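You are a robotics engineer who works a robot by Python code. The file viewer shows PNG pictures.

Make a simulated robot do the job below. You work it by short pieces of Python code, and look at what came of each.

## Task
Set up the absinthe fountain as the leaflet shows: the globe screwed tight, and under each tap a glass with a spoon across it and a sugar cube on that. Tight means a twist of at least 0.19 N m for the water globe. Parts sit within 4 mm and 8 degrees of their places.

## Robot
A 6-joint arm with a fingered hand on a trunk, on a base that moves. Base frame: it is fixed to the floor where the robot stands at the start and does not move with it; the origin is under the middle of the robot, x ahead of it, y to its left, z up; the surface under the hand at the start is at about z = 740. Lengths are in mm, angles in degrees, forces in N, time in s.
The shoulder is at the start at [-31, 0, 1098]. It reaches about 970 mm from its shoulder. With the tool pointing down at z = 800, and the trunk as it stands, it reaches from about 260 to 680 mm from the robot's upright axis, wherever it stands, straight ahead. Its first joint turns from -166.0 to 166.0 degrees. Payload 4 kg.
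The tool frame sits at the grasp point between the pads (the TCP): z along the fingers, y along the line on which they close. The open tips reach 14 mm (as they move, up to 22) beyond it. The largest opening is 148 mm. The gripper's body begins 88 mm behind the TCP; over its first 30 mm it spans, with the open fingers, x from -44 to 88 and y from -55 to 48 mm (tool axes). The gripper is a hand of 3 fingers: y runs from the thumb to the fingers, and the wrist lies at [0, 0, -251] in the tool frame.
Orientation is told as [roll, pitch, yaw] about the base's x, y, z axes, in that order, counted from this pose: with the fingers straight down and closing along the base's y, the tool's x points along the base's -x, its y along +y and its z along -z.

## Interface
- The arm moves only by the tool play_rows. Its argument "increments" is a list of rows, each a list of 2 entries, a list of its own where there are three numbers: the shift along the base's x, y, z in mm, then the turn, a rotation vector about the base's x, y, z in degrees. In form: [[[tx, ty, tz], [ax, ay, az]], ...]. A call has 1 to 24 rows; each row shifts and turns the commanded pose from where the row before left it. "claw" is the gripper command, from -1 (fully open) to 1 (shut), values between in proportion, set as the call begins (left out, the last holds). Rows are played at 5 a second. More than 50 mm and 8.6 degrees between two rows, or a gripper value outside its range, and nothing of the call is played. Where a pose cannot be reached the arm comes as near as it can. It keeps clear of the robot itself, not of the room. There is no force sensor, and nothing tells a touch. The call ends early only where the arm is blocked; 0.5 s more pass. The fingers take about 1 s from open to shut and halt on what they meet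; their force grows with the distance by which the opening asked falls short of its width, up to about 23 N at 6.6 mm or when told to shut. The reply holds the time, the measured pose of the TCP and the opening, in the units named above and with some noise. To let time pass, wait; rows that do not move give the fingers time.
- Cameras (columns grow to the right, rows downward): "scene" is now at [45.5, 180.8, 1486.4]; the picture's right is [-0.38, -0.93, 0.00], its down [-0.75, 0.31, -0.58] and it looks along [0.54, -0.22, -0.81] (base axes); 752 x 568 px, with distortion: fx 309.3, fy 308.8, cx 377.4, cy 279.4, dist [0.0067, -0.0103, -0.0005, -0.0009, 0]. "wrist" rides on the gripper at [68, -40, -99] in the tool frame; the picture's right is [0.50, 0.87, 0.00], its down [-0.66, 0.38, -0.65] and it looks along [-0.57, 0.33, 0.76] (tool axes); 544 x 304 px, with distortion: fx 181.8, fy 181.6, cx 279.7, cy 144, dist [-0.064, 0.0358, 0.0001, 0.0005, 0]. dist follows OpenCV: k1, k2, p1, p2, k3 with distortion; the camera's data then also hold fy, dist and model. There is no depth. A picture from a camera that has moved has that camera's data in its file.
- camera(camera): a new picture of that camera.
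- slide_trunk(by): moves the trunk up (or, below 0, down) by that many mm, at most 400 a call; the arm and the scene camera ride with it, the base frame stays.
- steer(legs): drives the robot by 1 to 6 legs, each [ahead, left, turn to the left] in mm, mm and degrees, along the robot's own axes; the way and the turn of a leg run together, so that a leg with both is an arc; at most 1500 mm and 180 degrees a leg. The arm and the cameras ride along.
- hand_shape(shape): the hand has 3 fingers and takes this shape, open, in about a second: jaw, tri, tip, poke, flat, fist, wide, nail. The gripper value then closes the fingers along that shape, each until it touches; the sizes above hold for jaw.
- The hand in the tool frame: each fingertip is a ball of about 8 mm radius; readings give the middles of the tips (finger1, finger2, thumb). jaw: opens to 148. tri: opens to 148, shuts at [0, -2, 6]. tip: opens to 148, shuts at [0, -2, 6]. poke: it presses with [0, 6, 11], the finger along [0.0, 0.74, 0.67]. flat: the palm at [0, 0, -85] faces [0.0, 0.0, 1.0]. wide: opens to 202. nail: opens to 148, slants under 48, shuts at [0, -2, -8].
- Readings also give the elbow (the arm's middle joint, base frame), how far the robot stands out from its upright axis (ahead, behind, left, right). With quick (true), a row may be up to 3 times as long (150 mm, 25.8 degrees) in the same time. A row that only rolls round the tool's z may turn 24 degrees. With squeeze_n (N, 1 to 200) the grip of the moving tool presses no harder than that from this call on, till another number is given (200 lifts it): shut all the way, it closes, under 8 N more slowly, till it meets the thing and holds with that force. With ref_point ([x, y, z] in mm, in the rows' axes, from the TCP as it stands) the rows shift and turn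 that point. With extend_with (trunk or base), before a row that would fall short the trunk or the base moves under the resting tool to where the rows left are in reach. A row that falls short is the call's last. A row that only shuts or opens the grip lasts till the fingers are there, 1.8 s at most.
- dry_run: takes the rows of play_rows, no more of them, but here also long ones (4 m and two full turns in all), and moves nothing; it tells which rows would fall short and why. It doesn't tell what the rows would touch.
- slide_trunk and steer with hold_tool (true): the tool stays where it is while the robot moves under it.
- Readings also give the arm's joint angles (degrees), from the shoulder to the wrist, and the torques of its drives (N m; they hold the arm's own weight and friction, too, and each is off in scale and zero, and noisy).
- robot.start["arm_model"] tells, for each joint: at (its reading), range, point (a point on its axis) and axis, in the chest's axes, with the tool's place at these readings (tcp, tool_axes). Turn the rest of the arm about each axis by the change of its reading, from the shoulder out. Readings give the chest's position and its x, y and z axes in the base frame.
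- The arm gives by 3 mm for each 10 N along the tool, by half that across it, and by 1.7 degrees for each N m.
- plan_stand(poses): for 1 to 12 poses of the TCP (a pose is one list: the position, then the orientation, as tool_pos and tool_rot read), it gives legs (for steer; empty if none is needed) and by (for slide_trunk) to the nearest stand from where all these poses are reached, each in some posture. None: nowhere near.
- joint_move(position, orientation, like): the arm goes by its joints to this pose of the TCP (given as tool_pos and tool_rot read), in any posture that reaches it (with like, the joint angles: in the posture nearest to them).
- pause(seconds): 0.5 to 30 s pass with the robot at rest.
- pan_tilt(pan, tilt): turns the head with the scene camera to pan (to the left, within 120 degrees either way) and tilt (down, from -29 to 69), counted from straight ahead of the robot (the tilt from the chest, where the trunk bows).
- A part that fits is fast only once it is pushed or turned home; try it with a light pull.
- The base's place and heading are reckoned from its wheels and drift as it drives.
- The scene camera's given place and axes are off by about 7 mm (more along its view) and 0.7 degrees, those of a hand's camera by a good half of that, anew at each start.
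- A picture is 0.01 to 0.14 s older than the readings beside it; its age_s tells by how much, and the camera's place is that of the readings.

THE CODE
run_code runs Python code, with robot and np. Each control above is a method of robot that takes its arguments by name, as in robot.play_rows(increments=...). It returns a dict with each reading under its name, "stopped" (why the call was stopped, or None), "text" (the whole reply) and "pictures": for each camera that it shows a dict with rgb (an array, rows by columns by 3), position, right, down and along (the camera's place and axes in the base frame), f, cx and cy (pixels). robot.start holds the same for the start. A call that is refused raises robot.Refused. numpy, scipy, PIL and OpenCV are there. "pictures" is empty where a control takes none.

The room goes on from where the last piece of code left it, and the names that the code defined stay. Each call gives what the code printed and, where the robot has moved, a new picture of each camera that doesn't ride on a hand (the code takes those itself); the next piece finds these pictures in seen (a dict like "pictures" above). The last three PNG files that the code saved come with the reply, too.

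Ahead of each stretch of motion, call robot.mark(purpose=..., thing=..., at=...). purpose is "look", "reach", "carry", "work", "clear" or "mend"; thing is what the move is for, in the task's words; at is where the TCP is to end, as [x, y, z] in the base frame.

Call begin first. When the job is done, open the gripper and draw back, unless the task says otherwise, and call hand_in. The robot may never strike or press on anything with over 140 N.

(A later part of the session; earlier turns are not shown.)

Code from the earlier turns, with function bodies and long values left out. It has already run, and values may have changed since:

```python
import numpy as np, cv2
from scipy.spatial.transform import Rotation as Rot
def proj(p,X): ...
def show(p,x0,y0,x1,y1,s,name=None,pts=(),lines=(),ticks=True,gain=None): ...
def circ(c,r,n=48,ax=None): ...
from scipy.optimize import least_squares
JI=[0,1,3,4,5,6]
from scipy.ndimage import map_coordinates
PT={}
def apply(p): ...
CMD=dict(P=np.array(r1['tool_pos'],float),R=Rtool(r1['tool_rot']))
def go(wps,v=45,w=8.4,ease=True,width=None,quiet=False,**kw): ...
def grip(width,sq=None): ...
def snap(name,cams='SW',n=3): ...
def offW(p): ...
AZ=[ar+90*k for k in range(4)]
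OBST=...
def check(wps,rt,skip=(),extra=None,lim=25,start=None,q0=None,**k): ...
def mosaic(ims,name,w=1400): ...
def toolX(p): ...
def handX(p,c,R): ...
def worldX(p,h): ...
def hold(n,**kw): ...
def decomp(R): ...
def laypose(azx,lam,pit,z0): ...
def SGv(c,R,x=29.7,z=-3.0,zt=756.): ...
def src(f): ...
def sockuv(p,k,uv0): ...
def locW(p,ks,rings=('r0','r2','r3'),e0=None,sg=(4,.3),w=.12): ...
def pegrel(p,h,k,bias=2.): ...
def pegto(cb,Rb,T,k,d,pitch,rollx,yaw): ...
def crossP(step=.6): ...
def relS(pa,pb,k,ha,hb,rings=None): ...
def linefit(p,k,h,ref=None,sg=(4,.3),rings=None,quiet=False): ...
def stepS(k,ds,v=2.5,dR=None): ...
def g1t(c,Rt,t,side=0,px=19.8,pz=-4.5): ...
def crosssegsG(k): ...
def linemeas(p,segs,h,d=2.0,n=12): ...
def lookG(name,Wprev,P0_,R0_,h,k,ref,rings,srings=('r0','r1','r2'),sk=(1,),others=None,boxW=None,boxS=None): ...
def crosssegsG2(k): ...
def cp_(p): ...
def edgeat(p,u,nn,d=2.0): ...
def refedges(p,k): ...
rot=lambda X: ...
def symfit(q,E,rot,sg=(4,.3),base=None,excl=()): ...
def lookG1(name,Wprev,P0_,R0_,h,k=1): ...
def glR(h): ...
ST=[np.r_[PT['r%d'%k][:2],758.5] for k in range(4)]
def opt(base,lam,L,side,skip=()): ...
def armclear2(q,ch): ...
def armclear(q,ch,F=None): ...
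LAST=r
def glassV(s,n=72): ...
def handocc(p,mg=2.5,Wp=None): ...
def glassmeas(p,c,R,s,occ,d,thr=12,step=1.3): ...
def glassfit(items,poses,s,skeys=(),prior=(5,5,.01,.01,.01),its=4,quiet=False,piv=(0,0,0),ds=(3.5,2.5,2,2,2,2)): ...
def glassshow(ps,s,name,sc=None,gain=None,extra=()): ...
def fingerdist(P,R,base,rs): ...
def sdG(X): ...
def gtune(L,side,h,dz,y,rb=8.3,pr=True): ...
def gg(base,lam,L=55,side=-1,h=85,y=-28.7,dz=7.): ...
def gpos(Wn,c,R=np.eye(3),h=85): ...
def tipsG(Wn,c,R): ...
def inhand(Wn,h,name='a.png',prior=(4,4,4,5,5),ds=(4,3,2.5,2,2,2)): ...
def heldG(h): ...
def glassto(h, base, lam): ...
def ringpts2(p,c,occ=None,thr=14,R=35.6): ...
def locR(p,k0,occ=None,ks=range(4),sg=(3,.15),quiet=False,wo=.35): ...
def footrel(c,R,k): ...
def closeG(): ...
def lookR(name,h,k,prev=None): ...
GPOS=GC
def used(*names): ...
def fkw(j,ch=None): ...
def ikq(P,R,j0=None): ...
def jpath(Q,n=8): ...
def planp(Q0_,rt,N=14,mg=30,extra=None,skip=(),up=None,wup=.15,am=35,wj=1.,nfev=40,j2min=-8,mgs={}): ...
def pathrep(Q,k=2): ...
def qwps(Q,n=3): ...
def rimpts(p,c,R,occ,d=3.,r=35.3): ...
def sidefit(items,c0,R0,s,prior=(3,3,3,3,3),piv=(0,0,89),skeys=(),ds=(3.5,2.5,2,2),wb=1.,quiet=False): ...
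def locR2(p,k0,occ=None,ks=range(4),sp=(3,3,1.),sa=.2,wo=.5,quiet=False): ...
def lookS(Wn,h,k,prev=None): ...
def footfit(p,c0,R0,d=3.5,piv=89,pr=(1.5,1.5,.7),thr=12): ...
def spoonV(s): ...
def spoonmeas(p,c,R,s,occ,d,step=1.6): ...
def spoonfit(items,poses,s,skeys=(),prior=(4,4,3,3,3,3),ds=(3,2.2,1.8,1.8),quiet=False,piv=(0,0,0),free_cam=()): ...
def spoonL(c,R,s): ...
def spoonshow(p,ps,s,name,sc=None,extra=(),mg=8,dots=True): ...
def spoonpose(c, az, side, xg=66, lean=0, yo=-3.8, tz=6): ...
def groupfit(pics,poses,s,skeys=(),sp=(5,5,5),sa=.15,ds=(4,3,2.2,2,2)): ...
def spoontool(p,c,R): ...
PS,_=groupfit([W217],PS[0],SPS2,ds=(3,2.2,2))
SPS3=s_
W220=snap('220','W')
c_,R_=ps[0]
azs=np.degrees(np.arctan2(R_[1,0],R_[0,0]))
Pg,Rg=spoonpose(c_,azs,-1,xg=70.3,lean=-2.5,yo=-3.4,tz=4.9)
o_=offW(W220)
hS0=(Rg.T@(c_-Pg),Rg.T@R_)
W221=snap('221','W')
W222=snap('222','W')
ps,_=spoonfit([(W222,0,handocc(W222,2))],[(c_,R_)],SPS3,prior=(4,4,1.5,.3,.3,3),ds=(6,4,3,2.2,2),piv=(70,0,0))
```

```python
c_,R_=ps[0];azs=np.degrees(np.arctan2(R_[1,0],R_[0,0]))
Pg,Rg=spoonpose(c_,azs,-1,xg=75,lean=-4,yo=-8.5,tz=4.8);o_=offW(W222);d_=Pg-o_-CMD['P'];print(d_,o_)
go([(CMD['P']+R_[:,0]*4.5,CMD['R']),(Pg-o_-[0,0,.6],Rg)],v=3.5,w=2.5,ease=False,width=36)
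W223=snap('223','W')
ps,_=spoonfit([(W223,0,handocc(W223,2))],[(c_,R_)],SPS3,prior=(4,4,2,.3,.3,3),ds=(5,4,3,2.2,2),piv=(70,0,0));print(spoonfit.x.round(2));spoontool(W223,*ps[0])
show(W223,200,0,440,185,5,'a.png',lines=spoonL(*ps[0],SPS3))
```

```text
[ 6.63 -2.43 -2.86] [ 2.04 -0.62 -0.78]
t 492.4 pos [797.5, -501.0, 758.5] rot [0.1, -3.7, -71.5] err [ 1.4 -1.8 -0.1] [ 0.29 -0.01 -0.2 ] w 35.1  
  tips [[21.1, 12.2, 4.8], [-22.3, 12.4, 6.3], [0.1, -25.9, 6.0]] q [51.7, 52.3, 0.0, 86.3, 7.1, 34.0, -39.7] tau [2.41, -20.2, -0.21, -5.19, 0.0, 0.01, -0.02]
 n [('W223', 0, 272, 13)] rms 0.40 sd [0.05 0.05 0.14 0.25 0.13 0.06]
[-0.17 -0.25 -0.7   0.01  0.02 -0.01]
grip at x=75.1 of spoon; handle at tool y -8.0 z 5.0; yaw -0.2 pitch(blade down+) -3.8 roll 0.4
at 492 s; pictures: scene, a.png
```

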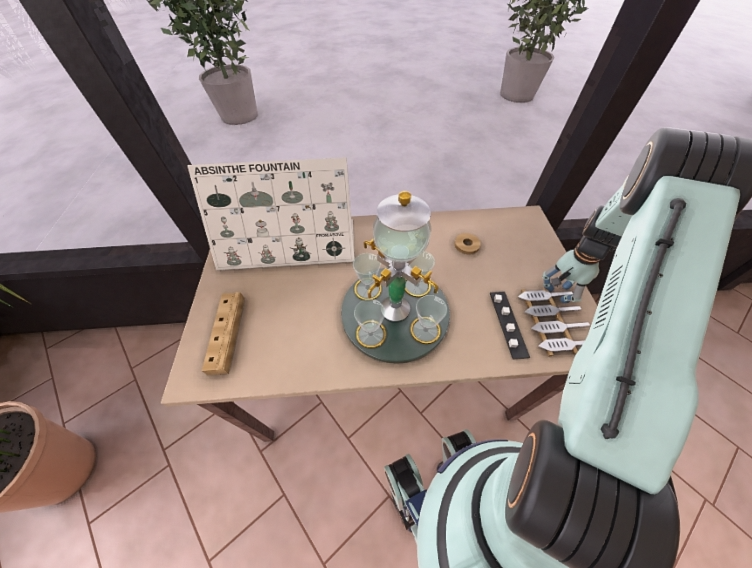

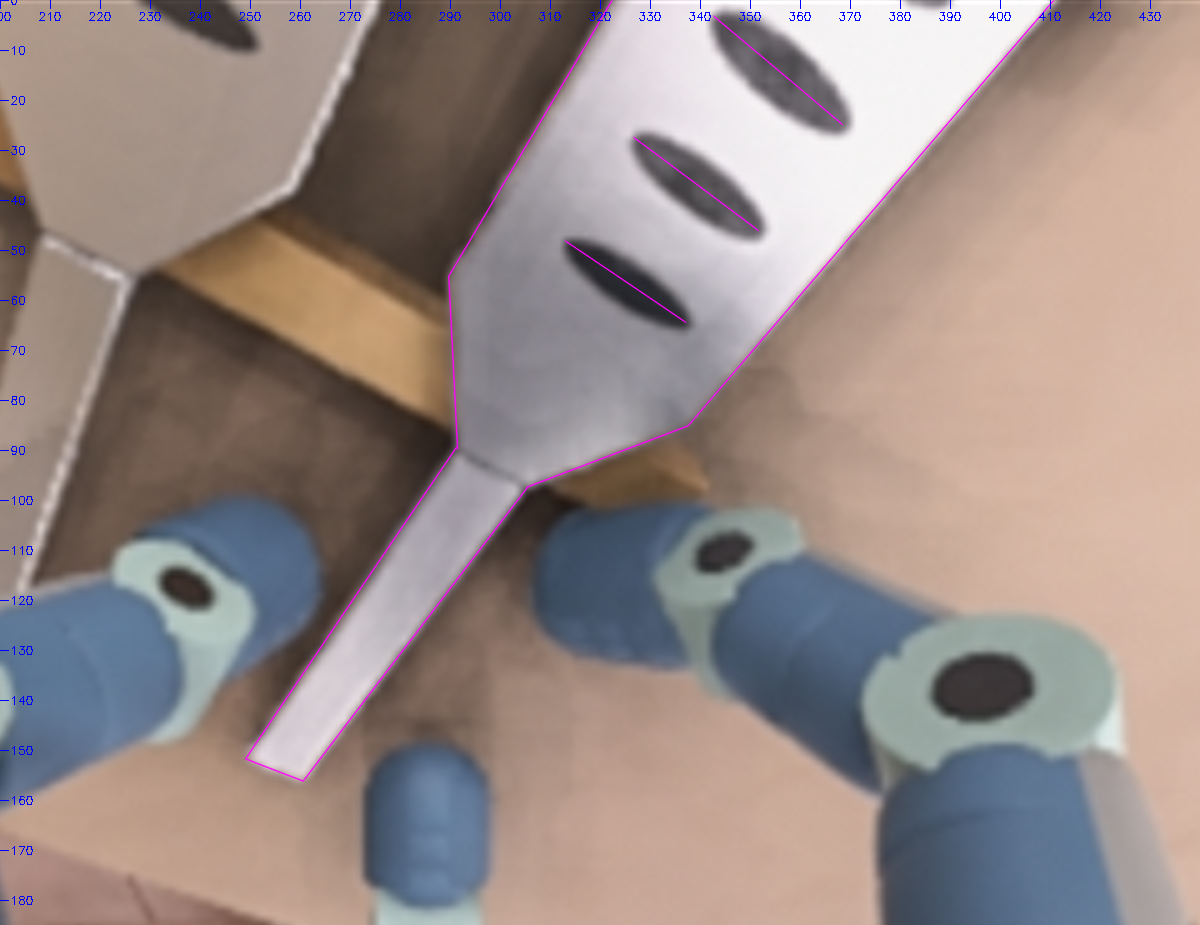

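```python
hS0=handX(W223,*ps[0])
hold(1,claw=1,squeeze_n=7.5);hold(3)
W224=snap('224','W')
ps,_=spoonfit([(W224,0,handocc(W224,2))],[worldX(W224,hS0)],SPS3,prior=(3,3,3,8,5,3),ds=(6,4,3,2.2,2),piv=(70,0,0));print(spoonfit.x.round(2));spoontool(W224,*ps[0])
show(W224,200,0,440,185,5,'a.png',lines=spoonL(*ps[0],SPS3))
```

```text
t 493.7 pos [797.5, -501.0, 758.1] rot [0.1, -3.7, -71.5] err [ 1.4 -1.8 -0.5] [ 0.29 -0.01 -0.2 ] w 12.4  
  tips [[11.8, 6.4, 5.8], [-8.9, 5.4, 6.7], [0.5, -16.6, 5.9]] q [51.6, 52.3, 0.0, 86.3, 7.0, 33.9, -39.6] tau [3.01, -21.43, -0.49, -5.07, -0.01, 0.08, -0.08]
t 494.5 pos [797.6, -501.0, 758.1] rot [0.1, -3.7, -71.5] err [ 1.5 -1.8 -0.5] [ 0.29 -0.01 -0.2 ] w 10.8  
  tips [[7.3, 5.6, 4.3], [-5.8, 4.3, 4.9], [-1.0, -16.0, 5.9]] q [51.6, 52.3, 0.0, 86.3, 7.0, 33.9, -39.5] tau [2.55, -21.45, -0.54, -5.07, -0.03, 0.09, -0.06]
 n [('W224', 0, 100, 12)] rms 0.47 sd [0.06 0.08 0.22 0.66 0.25 0.1 ]
[-1.53 -1.76  2.02 -1.35  0.05 -1.47]
grip at x=76.4 of spoon; handle at tool y -9.9 z 3.0; yaw 1.3 pitch(blade down+) -3.8 roll 1.8
at 495 s; pictures: scene, a.png
```

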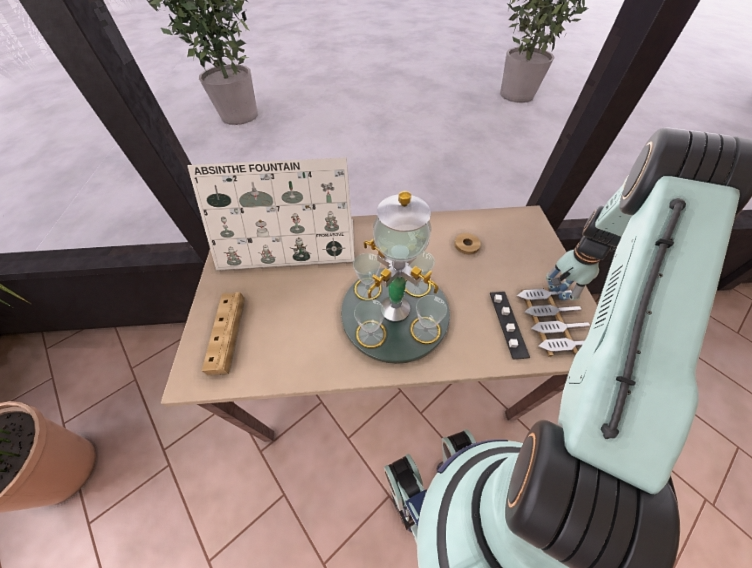

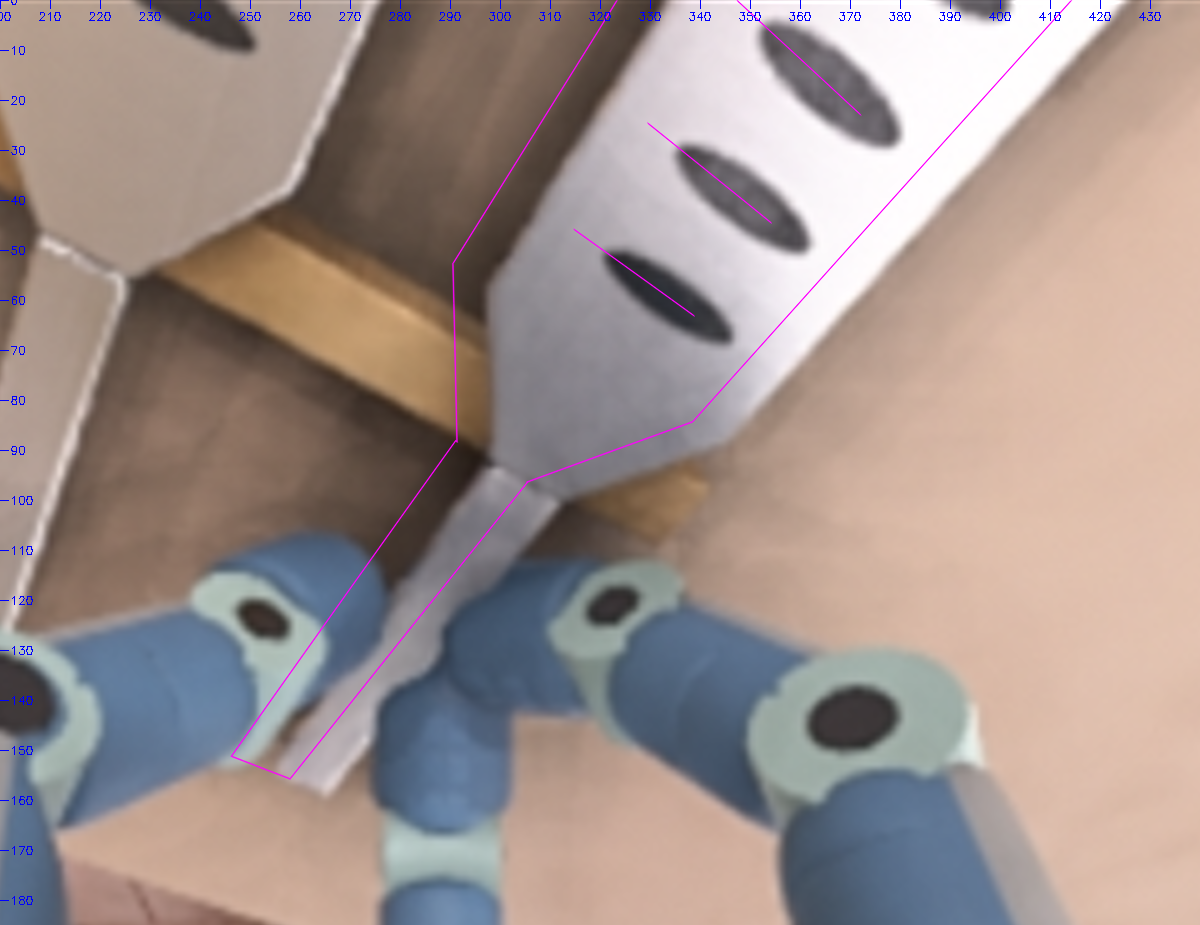

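```python
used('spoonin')
def spoonin(p,h,tries=((0,0,0),),prior=(3,3,3,8,6,3),quiet=False):
    oc=handocc(p,2);best=None
    for dy,dp,dr in tries:
        g=h[0]+h[1]@[75,0,0]+[0,dy,0];R2=h[1]@Rot.from_euler('yx',[-dp,dr],degrees=True).as_matrix()
        ps,_=spoonfit([(p,0,oc)],[worldX(p,(g-R2@[75,0,0],R2))],SPS3,prior=prior,ds=(5,4,3,2.2,2),piv=(75,0,0),quiet=True)
        d=spoonfit.D[0];c,R=ps[0];V_=spoonV(SPS3);L=V_[d[2]]*(1-d[4][:,None])+V_[d[3]]*d[4][:,None];L[:,2]+=d[5]*SPS3['th']/2
        r=((proj(p,c+L@R.T)-d[6])*d[7]).sum(1);sc=(abs(r)<.5).sum()
        if best is None or sc>best[0]: best=(sc,len(r),ps[0],spoonfit.D)
    c,R=best[2];spoonfit.D=best[3];hn=handX(p,c,R);k=-hn[0][0]/hn[1][0,0];g=hn[0]+hn[1][:,0]*k;Rl=hn[1]
    print('inliers %d/%d  xg %.1f y %.1f z %.1f | in hand yaw %.1f droop %.1f roll %.1f | world droop %.1f roll %.1f'%(best[0],best[1],k,g[1],g[2],np.degrees(np.arctan(Rl[1,0]/Rl[0,0])),-np.degrees(np.arcsin(Rl[2,0])),np.degrees(np.arcsin(Rl[2,1])),np.degrees(np.arcsin(R[2,0])),np.degrees(np.arcsin(R[2,1]))))
    return hn,c,R
hS1,c,R=spoonin(W224,hS0,((4.3,0,0),(4.3,2,0)))
robot.mark(purpose='carry',thing='spoon',at=spoonpose(ST[3]+[0,0,117],AZ[3],-1,xg=75)[0].round(0).tolist())
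go([(CMD['P']+[0,0,14],CMD['R'])],v=7,ease=False)
W225=snap('225','W')
hS2,c,R=spoonin(W225,hS1,((0,0,0),(0,4,0),(0,7,0)));print([round((c+R@[x,0,0])[2],1) for x in (-50,-30,0,40,72,110)])
show(W225,200,0,440,185,5,'a.png',lines=spoonL(c,R,SPS3))
```

```text
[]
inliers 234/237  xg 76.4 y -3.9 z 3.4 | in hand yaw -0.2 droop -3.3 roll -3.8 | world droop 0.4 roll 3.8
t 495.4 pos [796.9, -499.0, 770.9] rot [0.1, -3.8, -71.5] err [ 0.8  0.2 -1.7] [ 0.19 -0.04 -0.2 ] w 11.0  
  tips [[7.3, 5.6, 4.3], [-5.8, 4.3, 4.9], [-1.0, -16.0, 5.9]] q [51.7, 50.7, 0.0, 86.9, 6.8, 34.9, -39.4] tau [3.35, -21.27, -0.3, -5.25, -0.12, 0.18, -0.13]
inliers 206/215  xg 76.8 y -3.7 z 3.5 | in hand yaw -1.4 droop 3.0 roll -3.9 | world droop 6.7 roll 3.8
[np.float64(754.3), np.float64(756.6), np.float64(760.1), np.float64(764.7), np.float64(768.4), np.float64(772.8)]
at 495 s; pictures: scene, a.png
```

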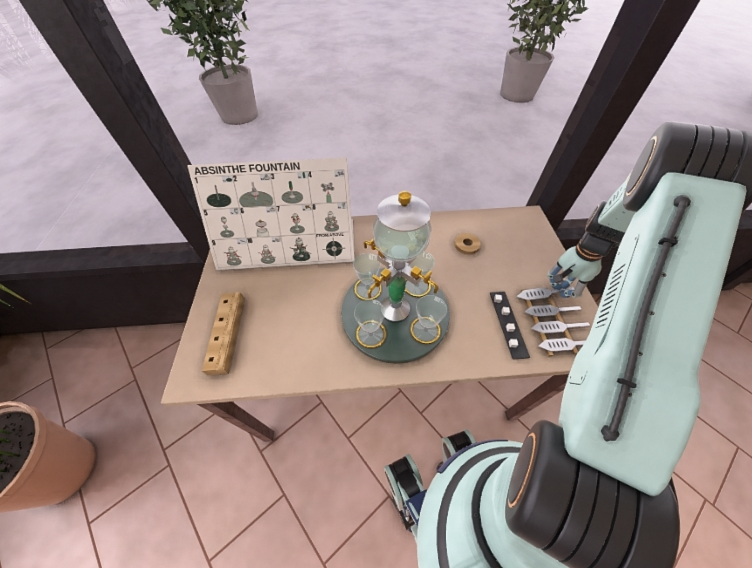

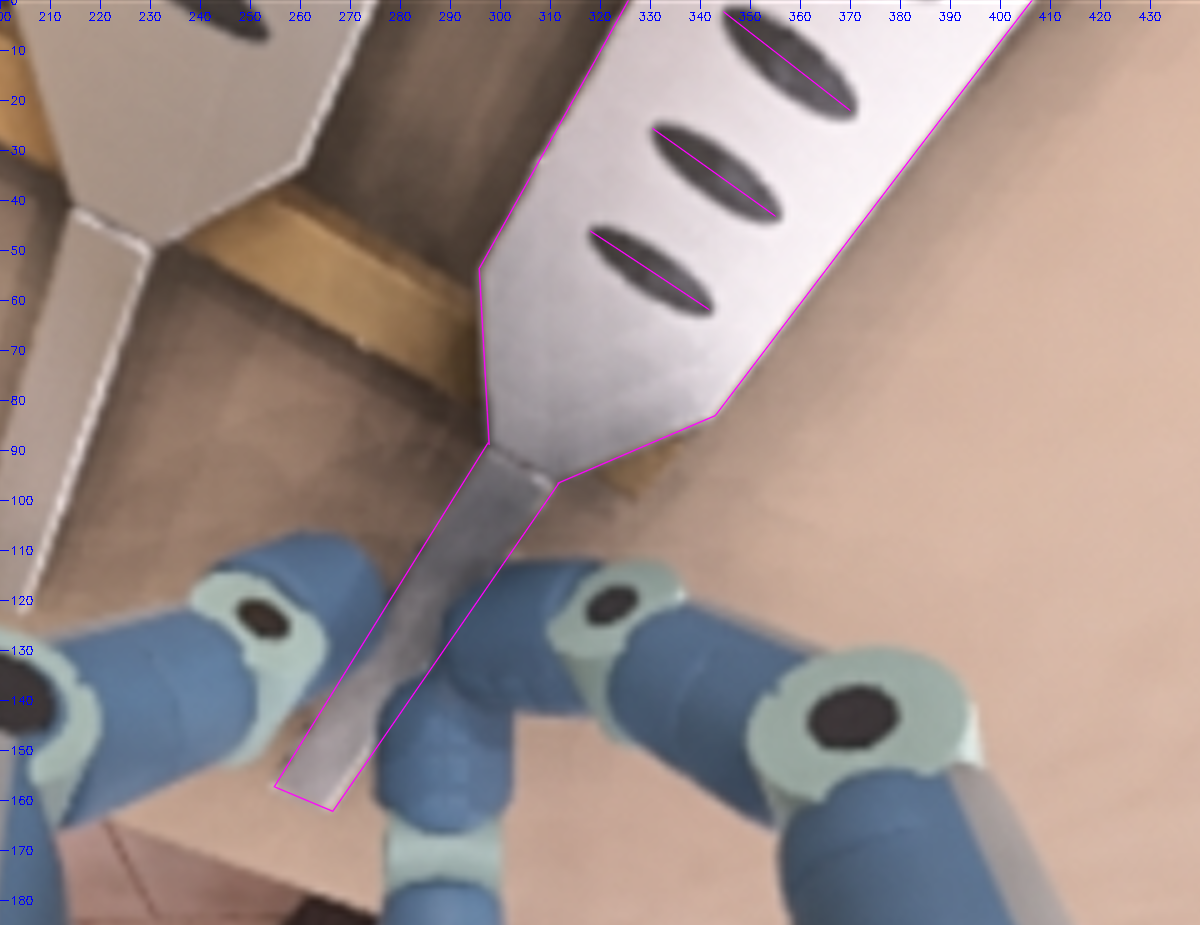

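```python
hold(3,claw=1,squeeze_n=16)
W226=snap('226','W')
hS3,c,R=spoonin(W226,hS2,((0,0,0),(1.5,0,0),(1.5,0,8),(1.5,0,-8)));print([round(float((c+R@[x,0,0])[2]),1) for x in (-50,-30,0,40,72,110)])
show(W226,200,0,440,185,5,'a.png',lines=spoonL(c,R,SPS3))
```

```text
t 496.1 pos [796.9, -499.1, 770.8] rot [0.1, -3.8, -71.5] err [ 0.8  0.1 -1.8] [ 0.19 -0.04 -0.2 ] w 11.1  
  tips [[6.5, 5.6, 3.8], [-4.0, 5.1, 3.2], [0.3, -14.5, 5.8]] q [51.7, 50.7, 0.0, 86.9, 6.8, 34.9, -39.4] tau [3.21, -21.26, -0.65, -5.22, -0.09, 0.08, -0.07]
inliers 200/207  xg 76.9 y -3.7 z 3.0 | in hand yaw -2.0 droop 3.8 roll -3.9 | world droop 7.5 roll 3.8
[753.0, 755.6, 759.5, 764.7, 768.9, 773.8]
at 496 s; pictures: scene, a.png
```

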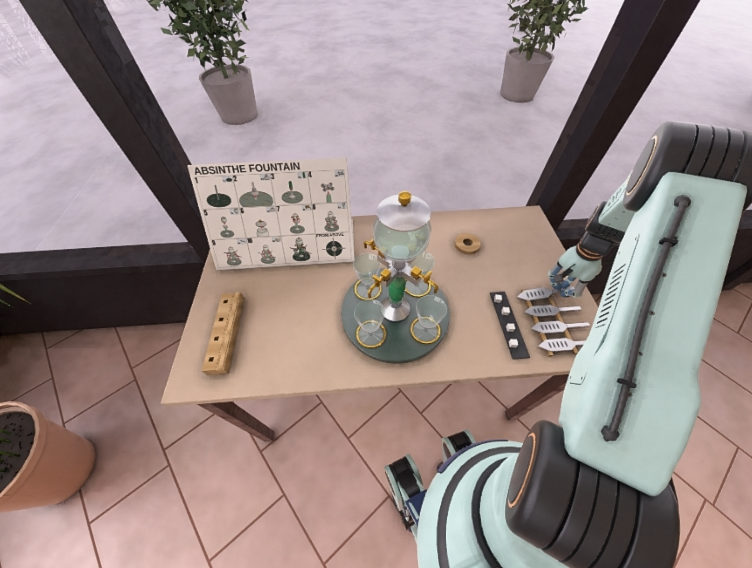

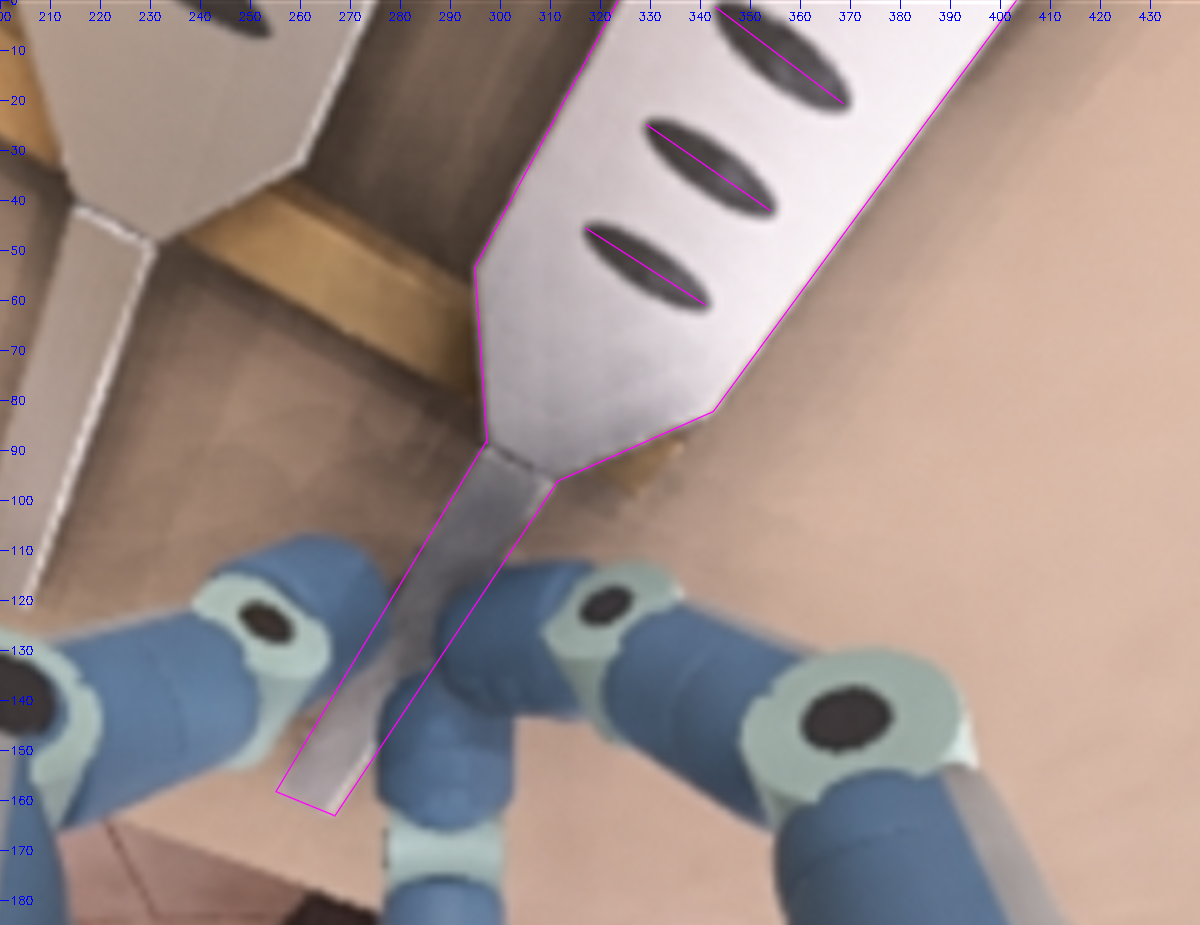

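```python
go([(CMD['P']+[0,0,8],CMD['R'])],v=4,ease=False)
W227=snap('227','W',n=1)
hS4,c,R=spoonin(W227,hS3,((0,0,0),(0,2,0),(0,4,0)));print([round(float((c+R@[x,0,0])[2]),1) for x in (-50,-30,0,40,72,110)])
W228=snap('228','W',n=1)
hS4,c,R=spoonin(W228,hS4,((0,0,0),(0,2,0)));print([round(float((c+R@[x,0,0])[2]),1) for x in (-50,-30,0,40,72,110)])
show(W228,200,0,440,185,5,'a.png',lines=spoonL(c,R,SPS3))
```

```text
t 497.0 pos [798.3, -500.3, 779.9] rot [0.1, -3.8, -71.5] err [ 2.2 -1.1 -0.7] [ 0.19 -0.04 -0.2 ] w 11.0  
  tips [[6.5, 5.6, 3.8], [-4.0, 5.1, 3.2], [0.3, -14.5, 5.8]] q [51.8, 49.8, 0.0, 87.1, 6.7, 35.5, -39.4] tau [3.22, -21.42, -0.57, -5.46, -0.16, 0.16, -0.05]
inliers 196/210  xg 76.9 y -3.8 z 3.1 | in hand yaw -2.0 droop 4.6 roll -3.3 | world droop 8.4 roll 3.2
[758.4, 761.3, 765.6, 771.5, 776.1, 781.6]
inliers 195/209  xg 76.9 y -3.8 z 3.1 | in hand yaw -2.0 droop 4.6 roll -3.2 | world droop 8.3 roll 3.2
[758.4, 761.3, 765.7, 771.5, 776.1, 781.6]
at 497 s; pictures: scene, a.png
```

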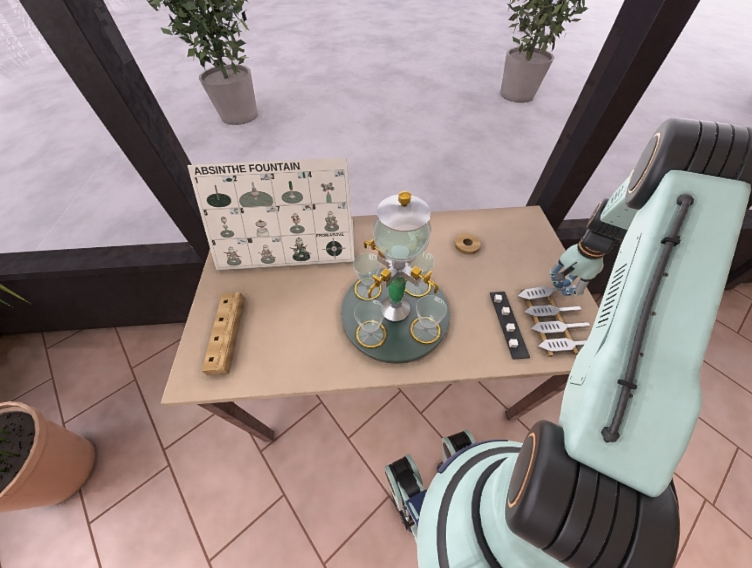

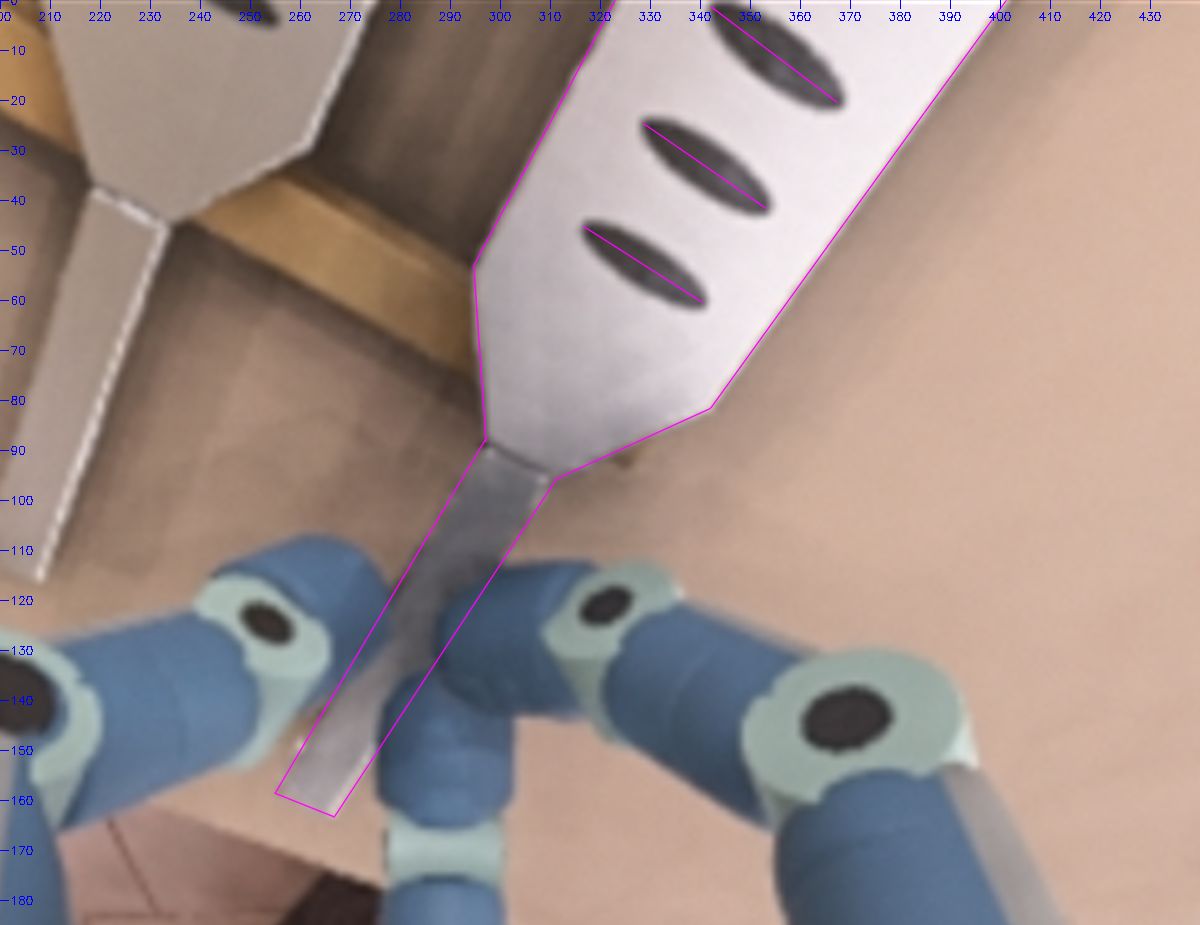

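```python
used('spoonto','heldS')
def spoonto(h,c,az,droop=0,keeproll=True):
    # hand pose that puts the held spoon's middle slot at c, handle toward az
    Rs=Rot.from_euler('z',az,degrees=True).as_matrix()@Rot.from_euler('y',-droop,degrees=True).as_matrix()
    if keeproll: Rs=Rs@Rot.from_euler('x',-np.degrees(np.arcsin(h[1][2,1]))*.5,degrees=True).as_matrix()
    Rn=Rs@h[1].T;return np.array(c,float)-Rn@h[0],Rn
def heldS(h):
    L=np.array([(-50,0,0),(-26,16,0),(-26,-16,0),(0,16,0),(0,-16,0),(30,16,0),(30,-16,0),(0,0,0),(-26,0,0),(30,0,0),(46,0,0),(110,0,0)],float);return h[0]+L@h[1].T,np.full(len(L),1.)
Pn,Rn=spoonto(hS4,c+[6,22,62],293)
print(Pn,decomp(Rn))
go([(CMD['P']+[0,2,20],CMD['R']),(Pn,Rn)],v=18,w=3)
W229=snap('229','W',n=1)
hS5,c,R=spoonin(W229,hS4,((0,0,0),(0,2,0),(0,5,0)))
show(W229,200,0,440,185,5,'a.png',lines=spoonL(c,R,SPS3))
```

```text
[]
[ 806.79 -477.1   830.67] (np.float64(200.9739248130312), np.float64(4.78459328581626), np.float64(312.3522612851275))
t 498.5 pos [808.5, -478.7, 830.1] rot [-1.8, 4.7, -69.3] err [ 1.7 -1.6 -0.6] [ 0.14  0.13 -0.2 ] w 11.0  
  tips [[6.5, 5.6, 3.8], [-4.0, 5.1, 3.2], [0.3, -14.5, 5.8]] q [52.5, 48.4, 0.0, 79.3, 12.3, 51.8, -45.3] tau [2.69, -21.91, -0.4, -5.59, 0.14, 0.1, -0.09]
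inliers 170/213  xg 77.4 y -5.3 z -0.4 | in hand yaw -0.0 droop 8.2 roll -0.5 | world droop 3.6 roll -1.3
at 499 s; pictures: scene, a.png
```

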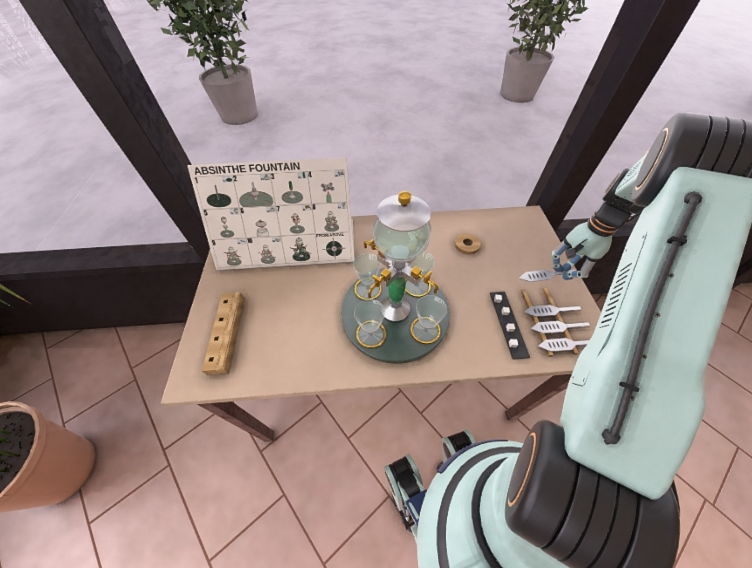

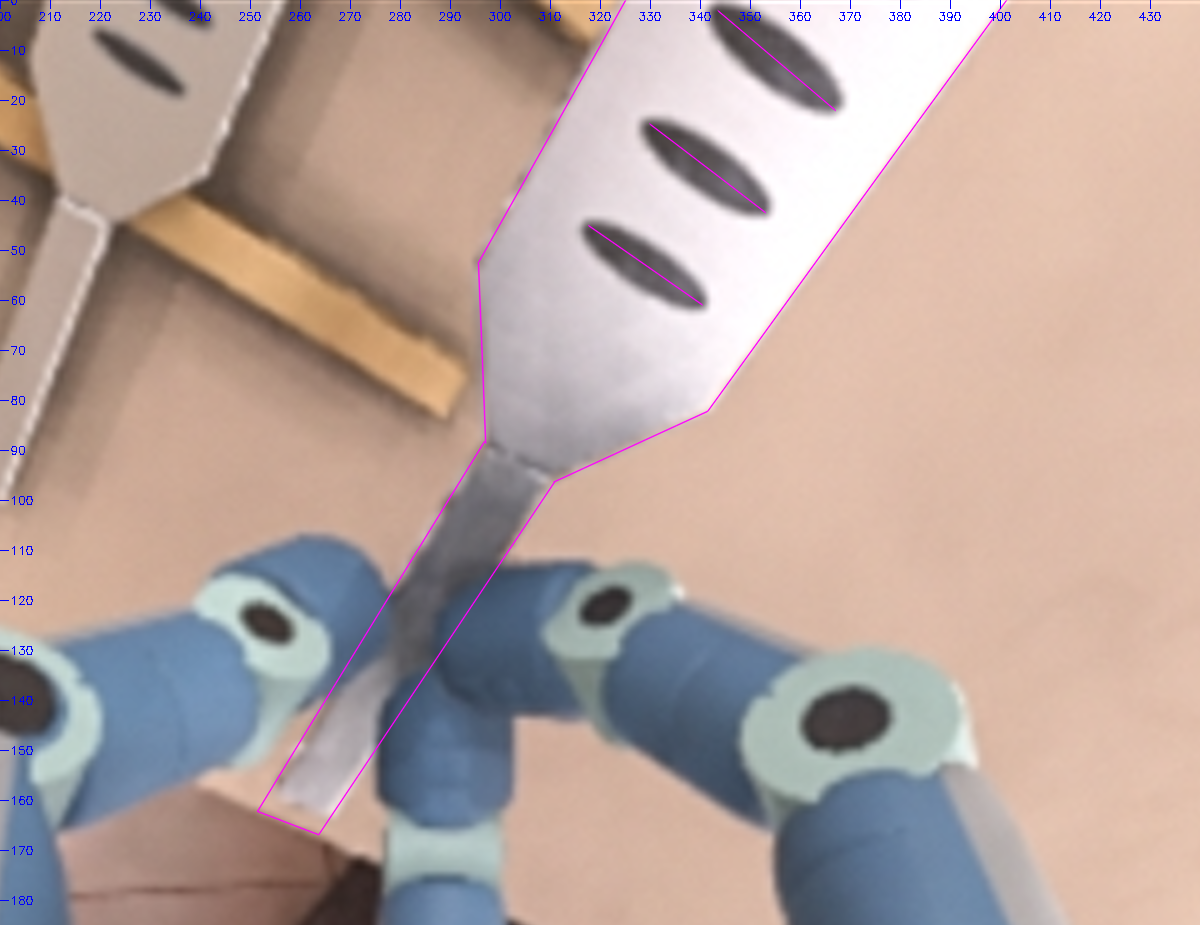

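```python
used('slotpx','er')
from scipy import ndimage as ndi
def slotpx(p,h):
    c,R=h;t,Rt=toolX(p);g=p['rgb'].astype(float).mean(2);out=[]
    for k in range(-2,3):
        a,b=np.meshgrid(np.linspace(-4.6,4.6,24),np.linspace(-11,11,45));L=np.c_[a.ravel()+k*SPS3['ps'],b.ravel(),0*a.ravel()]
        u=proj(p,t+(c+L@R.T)@Rt.T)
        if u[:,1].min()<-6: continue
        v=map_coordinates(g,[u[:,1],u[:,0]],order=1,mode='nearest');w=np.clip((np.percentile(v,75)+v.min())/2-v,0,None)>0
        out.append((L[w,:2].mean(0)-[k*SPS3['ps'],0]).round(2).tolist())
    return out
print(slotpx(W228,hS4),slotpx(W229,hS4))
er=lambda k:np.array([np.cos(np.radians(AZ[k])),np.sin(np.radians(AZ[k])),0])
k=3;ex=heldS(hS4);cT=GPOS[k]+[0,0,116.9]
Pa,Ra=spoonto(hS4,cT+er(k)*62+[0,0,30],AZ[k]);Pb,Rb=spoonto(hS4,cT+er(k)*25+[0,0,20],AZ[k]);Pe,Re=spoonto(hS4,cT+[0,0,9],AZ[k])
qs_=ikq(CMD['P'],CMD['R'],np.array(LAST['joint angles'])[JI])
Qp=planp([qs_,ikq(Pa,Ra)],[8,8,15],N=9,mg=30,extra=ex,nfev=15,mgs=dict(G3=28));pathrep(Qp,2)
wps=qwps(Qp)+[(Pb,Rb),(Pe,Re)]
q=check(wps,[8,8,15],extra=ex,lim=40,v=30,w=5)
```

```text
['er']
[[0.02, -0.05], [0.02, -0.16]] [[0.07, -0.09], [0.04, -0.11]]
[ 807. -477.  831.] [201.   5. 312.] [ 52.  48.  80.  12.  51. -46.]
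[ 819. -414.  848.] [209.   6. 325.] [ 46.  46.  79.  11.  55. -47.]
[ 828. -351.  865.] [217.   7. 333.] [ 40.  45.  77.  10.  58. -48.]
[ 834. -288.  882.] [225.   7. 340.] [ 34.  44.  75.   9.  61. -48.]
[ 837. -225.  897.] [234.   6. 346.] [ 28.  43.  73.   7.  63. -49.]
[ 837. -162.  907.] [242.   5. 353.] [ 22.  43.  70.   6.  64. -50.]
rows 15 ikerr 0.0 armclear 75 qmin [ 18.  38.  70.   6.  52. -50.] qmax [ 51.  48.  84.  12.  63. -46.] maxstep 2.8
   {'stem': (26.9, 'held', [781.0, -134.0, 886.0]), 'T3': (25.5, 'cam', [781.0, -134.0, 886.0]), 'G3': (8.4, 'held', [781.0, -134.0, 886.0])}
at 499 s; pictures: none, as the robot has not moved
```

```python
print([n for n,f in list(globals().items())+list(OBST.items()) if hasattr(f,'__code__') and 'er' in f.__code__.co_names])
go(wps,v=30,w=5)
S230,W230=snap('230')
print(slotpx(W230,hS4))
locR2(W230,3,handocc(W230,2))
c,R=worldX(W230,hS4);print('spoon rel',(c-cT).round(2))
show(W230,120,0,460,200,4,'a.png',lines=spoonL(c,R,SPS3)+[circ(GPOS[3]+[0,0,116.1],36.1),circ(PT['r3'],35.6)])
show(S230,385,225,485,305,10,'b.png',lines=spoonL(c,R,SPS3)+[circ(GPOS[3]+[0,0,116.1],36.1),circ(PT['r3'],35.6)])
```

```text
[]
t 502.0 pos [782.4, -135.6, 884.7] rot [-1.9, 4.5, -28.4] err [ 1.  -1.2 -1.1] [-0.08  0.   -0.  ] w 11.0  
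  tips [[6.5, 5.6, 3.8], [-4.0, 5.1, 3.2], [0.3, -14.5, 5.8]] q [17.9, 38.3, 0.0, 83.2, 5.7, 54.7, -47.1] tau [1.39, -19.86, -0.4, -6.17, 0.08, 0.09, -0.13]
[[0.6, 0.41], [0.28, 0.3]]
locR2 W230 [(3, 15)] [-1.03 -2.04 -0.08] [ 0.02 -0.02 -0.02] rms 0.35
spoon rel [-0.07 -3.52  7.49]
at 502 s; pictures: scene, a.png, b.png
```

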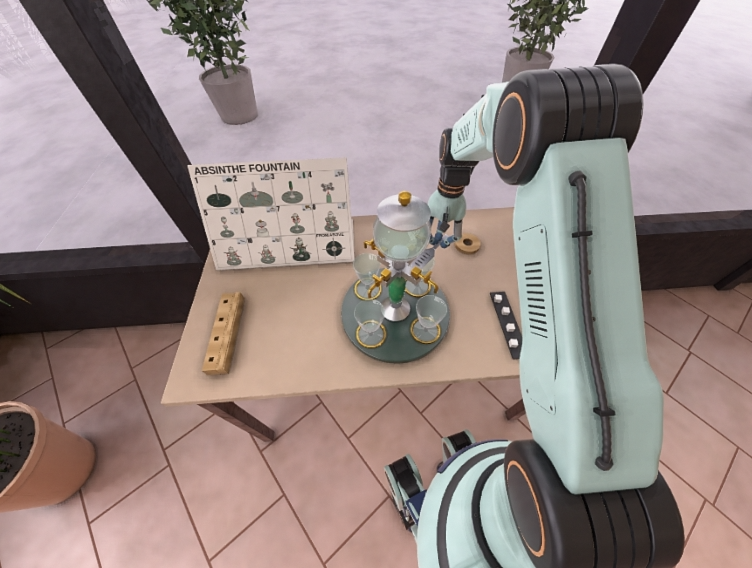

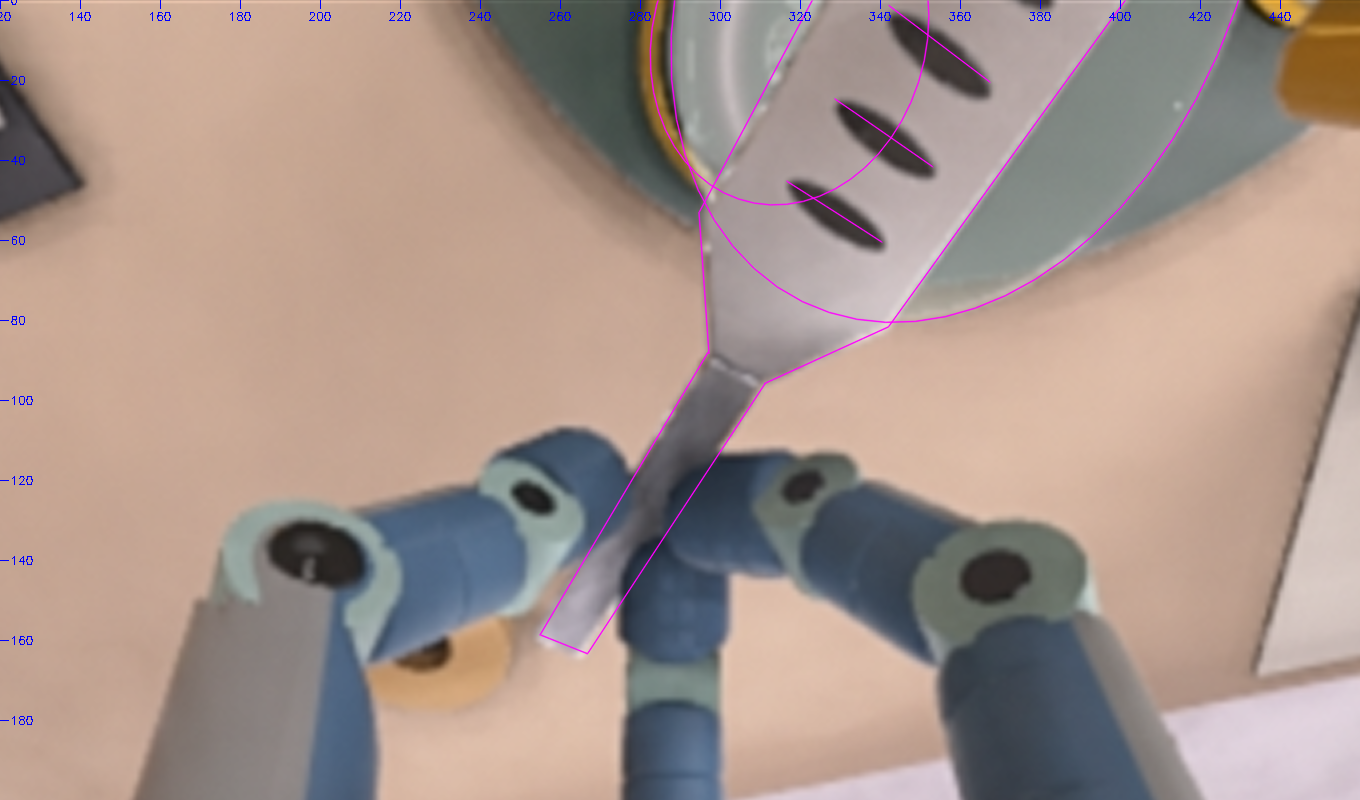

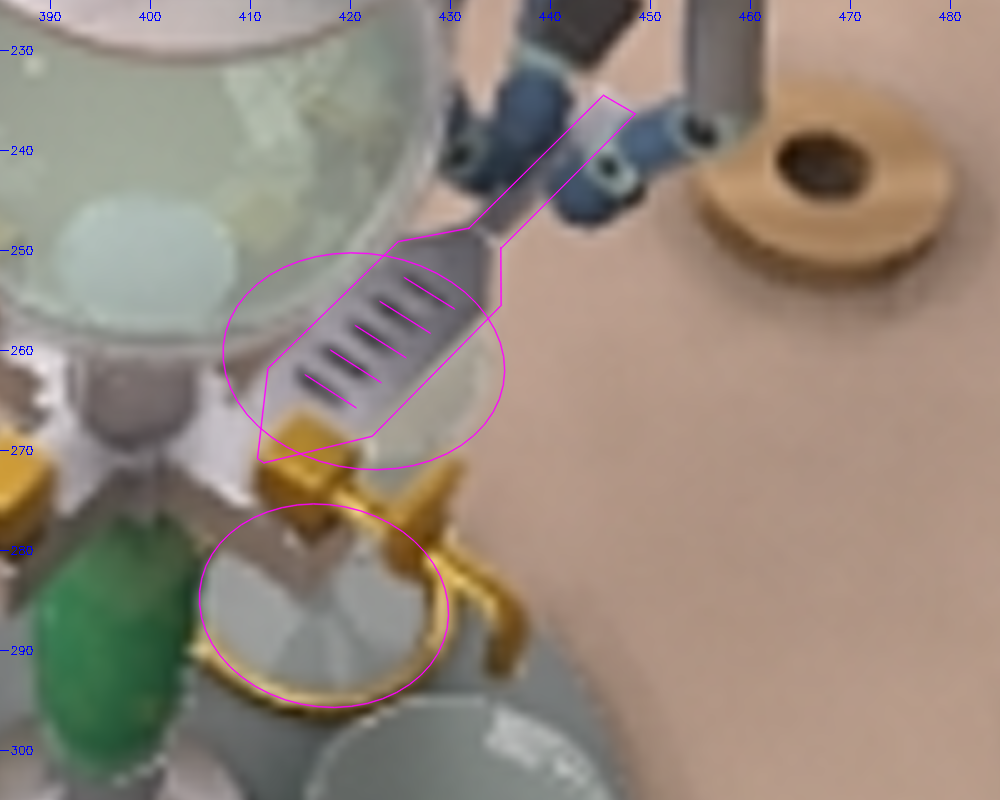

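```python
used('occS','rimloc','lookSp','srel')
def occS(p,c,R,mg=2.5,base=None):
    oc=(handocc(p,2) if base is None else base).astype(np.uint8).copy();u=proj(p,spoonL(c,R,SPS3)[0]);u=np.clip(u,-2000,2000)
    m=np.zeros_like(oc);cv2.fillPoly(m,[np.round(u*3).astype(np.int32)],1);m=cv2.dilate(m,np.ones((int(mg*6)+1,)*2,np.uint8));return (oc|m)>0
def rimloc(p,k,oc,ds=(4,3,2.2,2),sp=(3,3,1.2),sa=.2,wr=.5):
    o,Rn=p['nom'];a=np.radians(np.arange(0,360,1.5));C=GPOS[k]+[0,0,115.6];X=C+36.1*np.c_[np.cos(a),np.sin(a),0*a];H_,W_=p['rgb'].shape[:2]
    for d in ds:
        u=proj(p,X);cen=proj(p,C);I=[];T=[];N=[]
        for i in range(len(a)):
            e=u[(i+1)%len(a)]-u[i-1];n=np.array([e[1],-e[0]])/np.linalg.norm(e);n*=np.sign(n@(u[i]-cen).ravel());Pn=u[i]+np.outer([-d,0,d],n)
            if Pn.min()<1 or Pn[:,0].max()>W_-2 or Pn[:,1].max()>H_-2: continue
            ii=np.round(Pn*3).astype(int)
            if oc[ii[:,1],ii[:,0]].any(): continue
            m=edgeat(p,u[i],n,d)
            if m is not None: I.append(i);T.append(m);N.append(n)
        D=[(j,ringpts2(p,PT['r%d'%j],oc)) for j in range(4)];D=[d_ for d_ in D if len(d_[1])>6];aa=np.radians(np.arange(361.))
        def f(e):
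            p['ex']=e;apply(p);r=[((proj(p,X[I])-np.array(T))*np.array(N)).sum(1)/.5] if I else []
            for j,uu in D:
                cu=proj(p,PT['r%d'%j]+35.65*np.c_[np.cos(aa),np.sin(aa),0*aa]);i=np.argmin(np.linalg.norm(uu[:,None]-cu[None,:-1],axis=2),1);e_=cu[i+1]-cu[i];n=np.c_[e_[:,1],-e_[:,0]]/np.linalg.norm(e_,axis=1)[:,None]
                r.append(((uu-cu[i])*n).sum(1)/.5*wr)
            return np.concatenate(r+[(Rn@e[:3])/np.array(sp),e[3:]/sa])
        s=least_squares(f,p.get('ex',np.zeros(6)).copy(),loss='soft_l1');f(s.x)
    rimloc.T=T;print('rimloc',p['name'],len(I),[(j,len(u)) for j,u in D],(Rn@s.x[:3]).round(2),s.x[3:].round(2),'rms %.2f'%np.sqrt(np.mean(s.fun**2)))
def srel(c,R,k):
    e=er(k);t=np.cross([0,0,1.],e);d=c-GPOS[k]-[0,0,116.9]
    print('spoon rel glass: radial %.1f tang %.1f z %.1f | az err %.1f droop %.1f roll %.1f | xy'%(d@e,d@t,d[2],(np.degrees(np.arctan2(R[1,0],R[0,0]))-AZ[k]+180)%360-180,np.degrees(np.arcsin(R[2,0])),np.degrees(np.arcsin(R[2,1]))),d[:2].round(1));return d
def lookSp(p,h,k,prev=None,name='a.png'):
    if prev is not None: p['ex']=prev['ex'].copy();apply(p)
    rimloc(p,k,occS(p,*worldX(p,h)));print('old: ',end='');srel(*worldX(p,h),k)
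    hn,c,R=spoonin(p,h,prior=(1,1,.7,2,1.5,1.5));d=srel(c,R,k);print('hand off',(toolX(p)[0]-CMD['P']).round(1))
    L=spoonL(c,R,SPS3)+[circ(GPOS[k]+[0,0,115.6],36.1),circ(PT['r%d'%k],35.6)];u=proj(p,np.vstack(L[:-1]));lo=np.clip(u.min(0)-10,0,[544,304]);hi=np.clip(u.max(0)+10,0,[544,304]);z=min(8,1100/max(hi-lo))
    im=show(p,*lo,*hi,z,None,lines=L)
    for t in rimloc.T: cv2.circle(im,tuple(np.round((t-lo)*z).astype(int)),1,(0,0,255),-1)
    mosaic([im],name);return hn,c,R,d
hS5,c,R,d=lookSp(W230,hS4,3)
```

```text
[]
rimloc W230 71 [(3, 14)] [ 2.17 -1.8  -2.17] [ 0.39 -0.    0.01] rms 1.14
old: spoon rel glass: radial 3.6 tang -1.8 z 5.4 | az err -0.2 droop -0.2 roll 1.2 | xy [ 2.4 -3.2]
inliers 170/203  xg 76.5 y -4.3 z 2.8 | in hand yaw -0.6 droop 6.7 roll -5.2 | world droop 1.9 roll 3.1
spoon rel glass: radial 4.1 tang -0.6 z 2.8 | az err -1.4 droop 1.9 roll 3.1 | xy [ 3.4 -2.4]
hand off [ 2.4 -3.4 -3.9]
at 502 s; pictures: a.png
```

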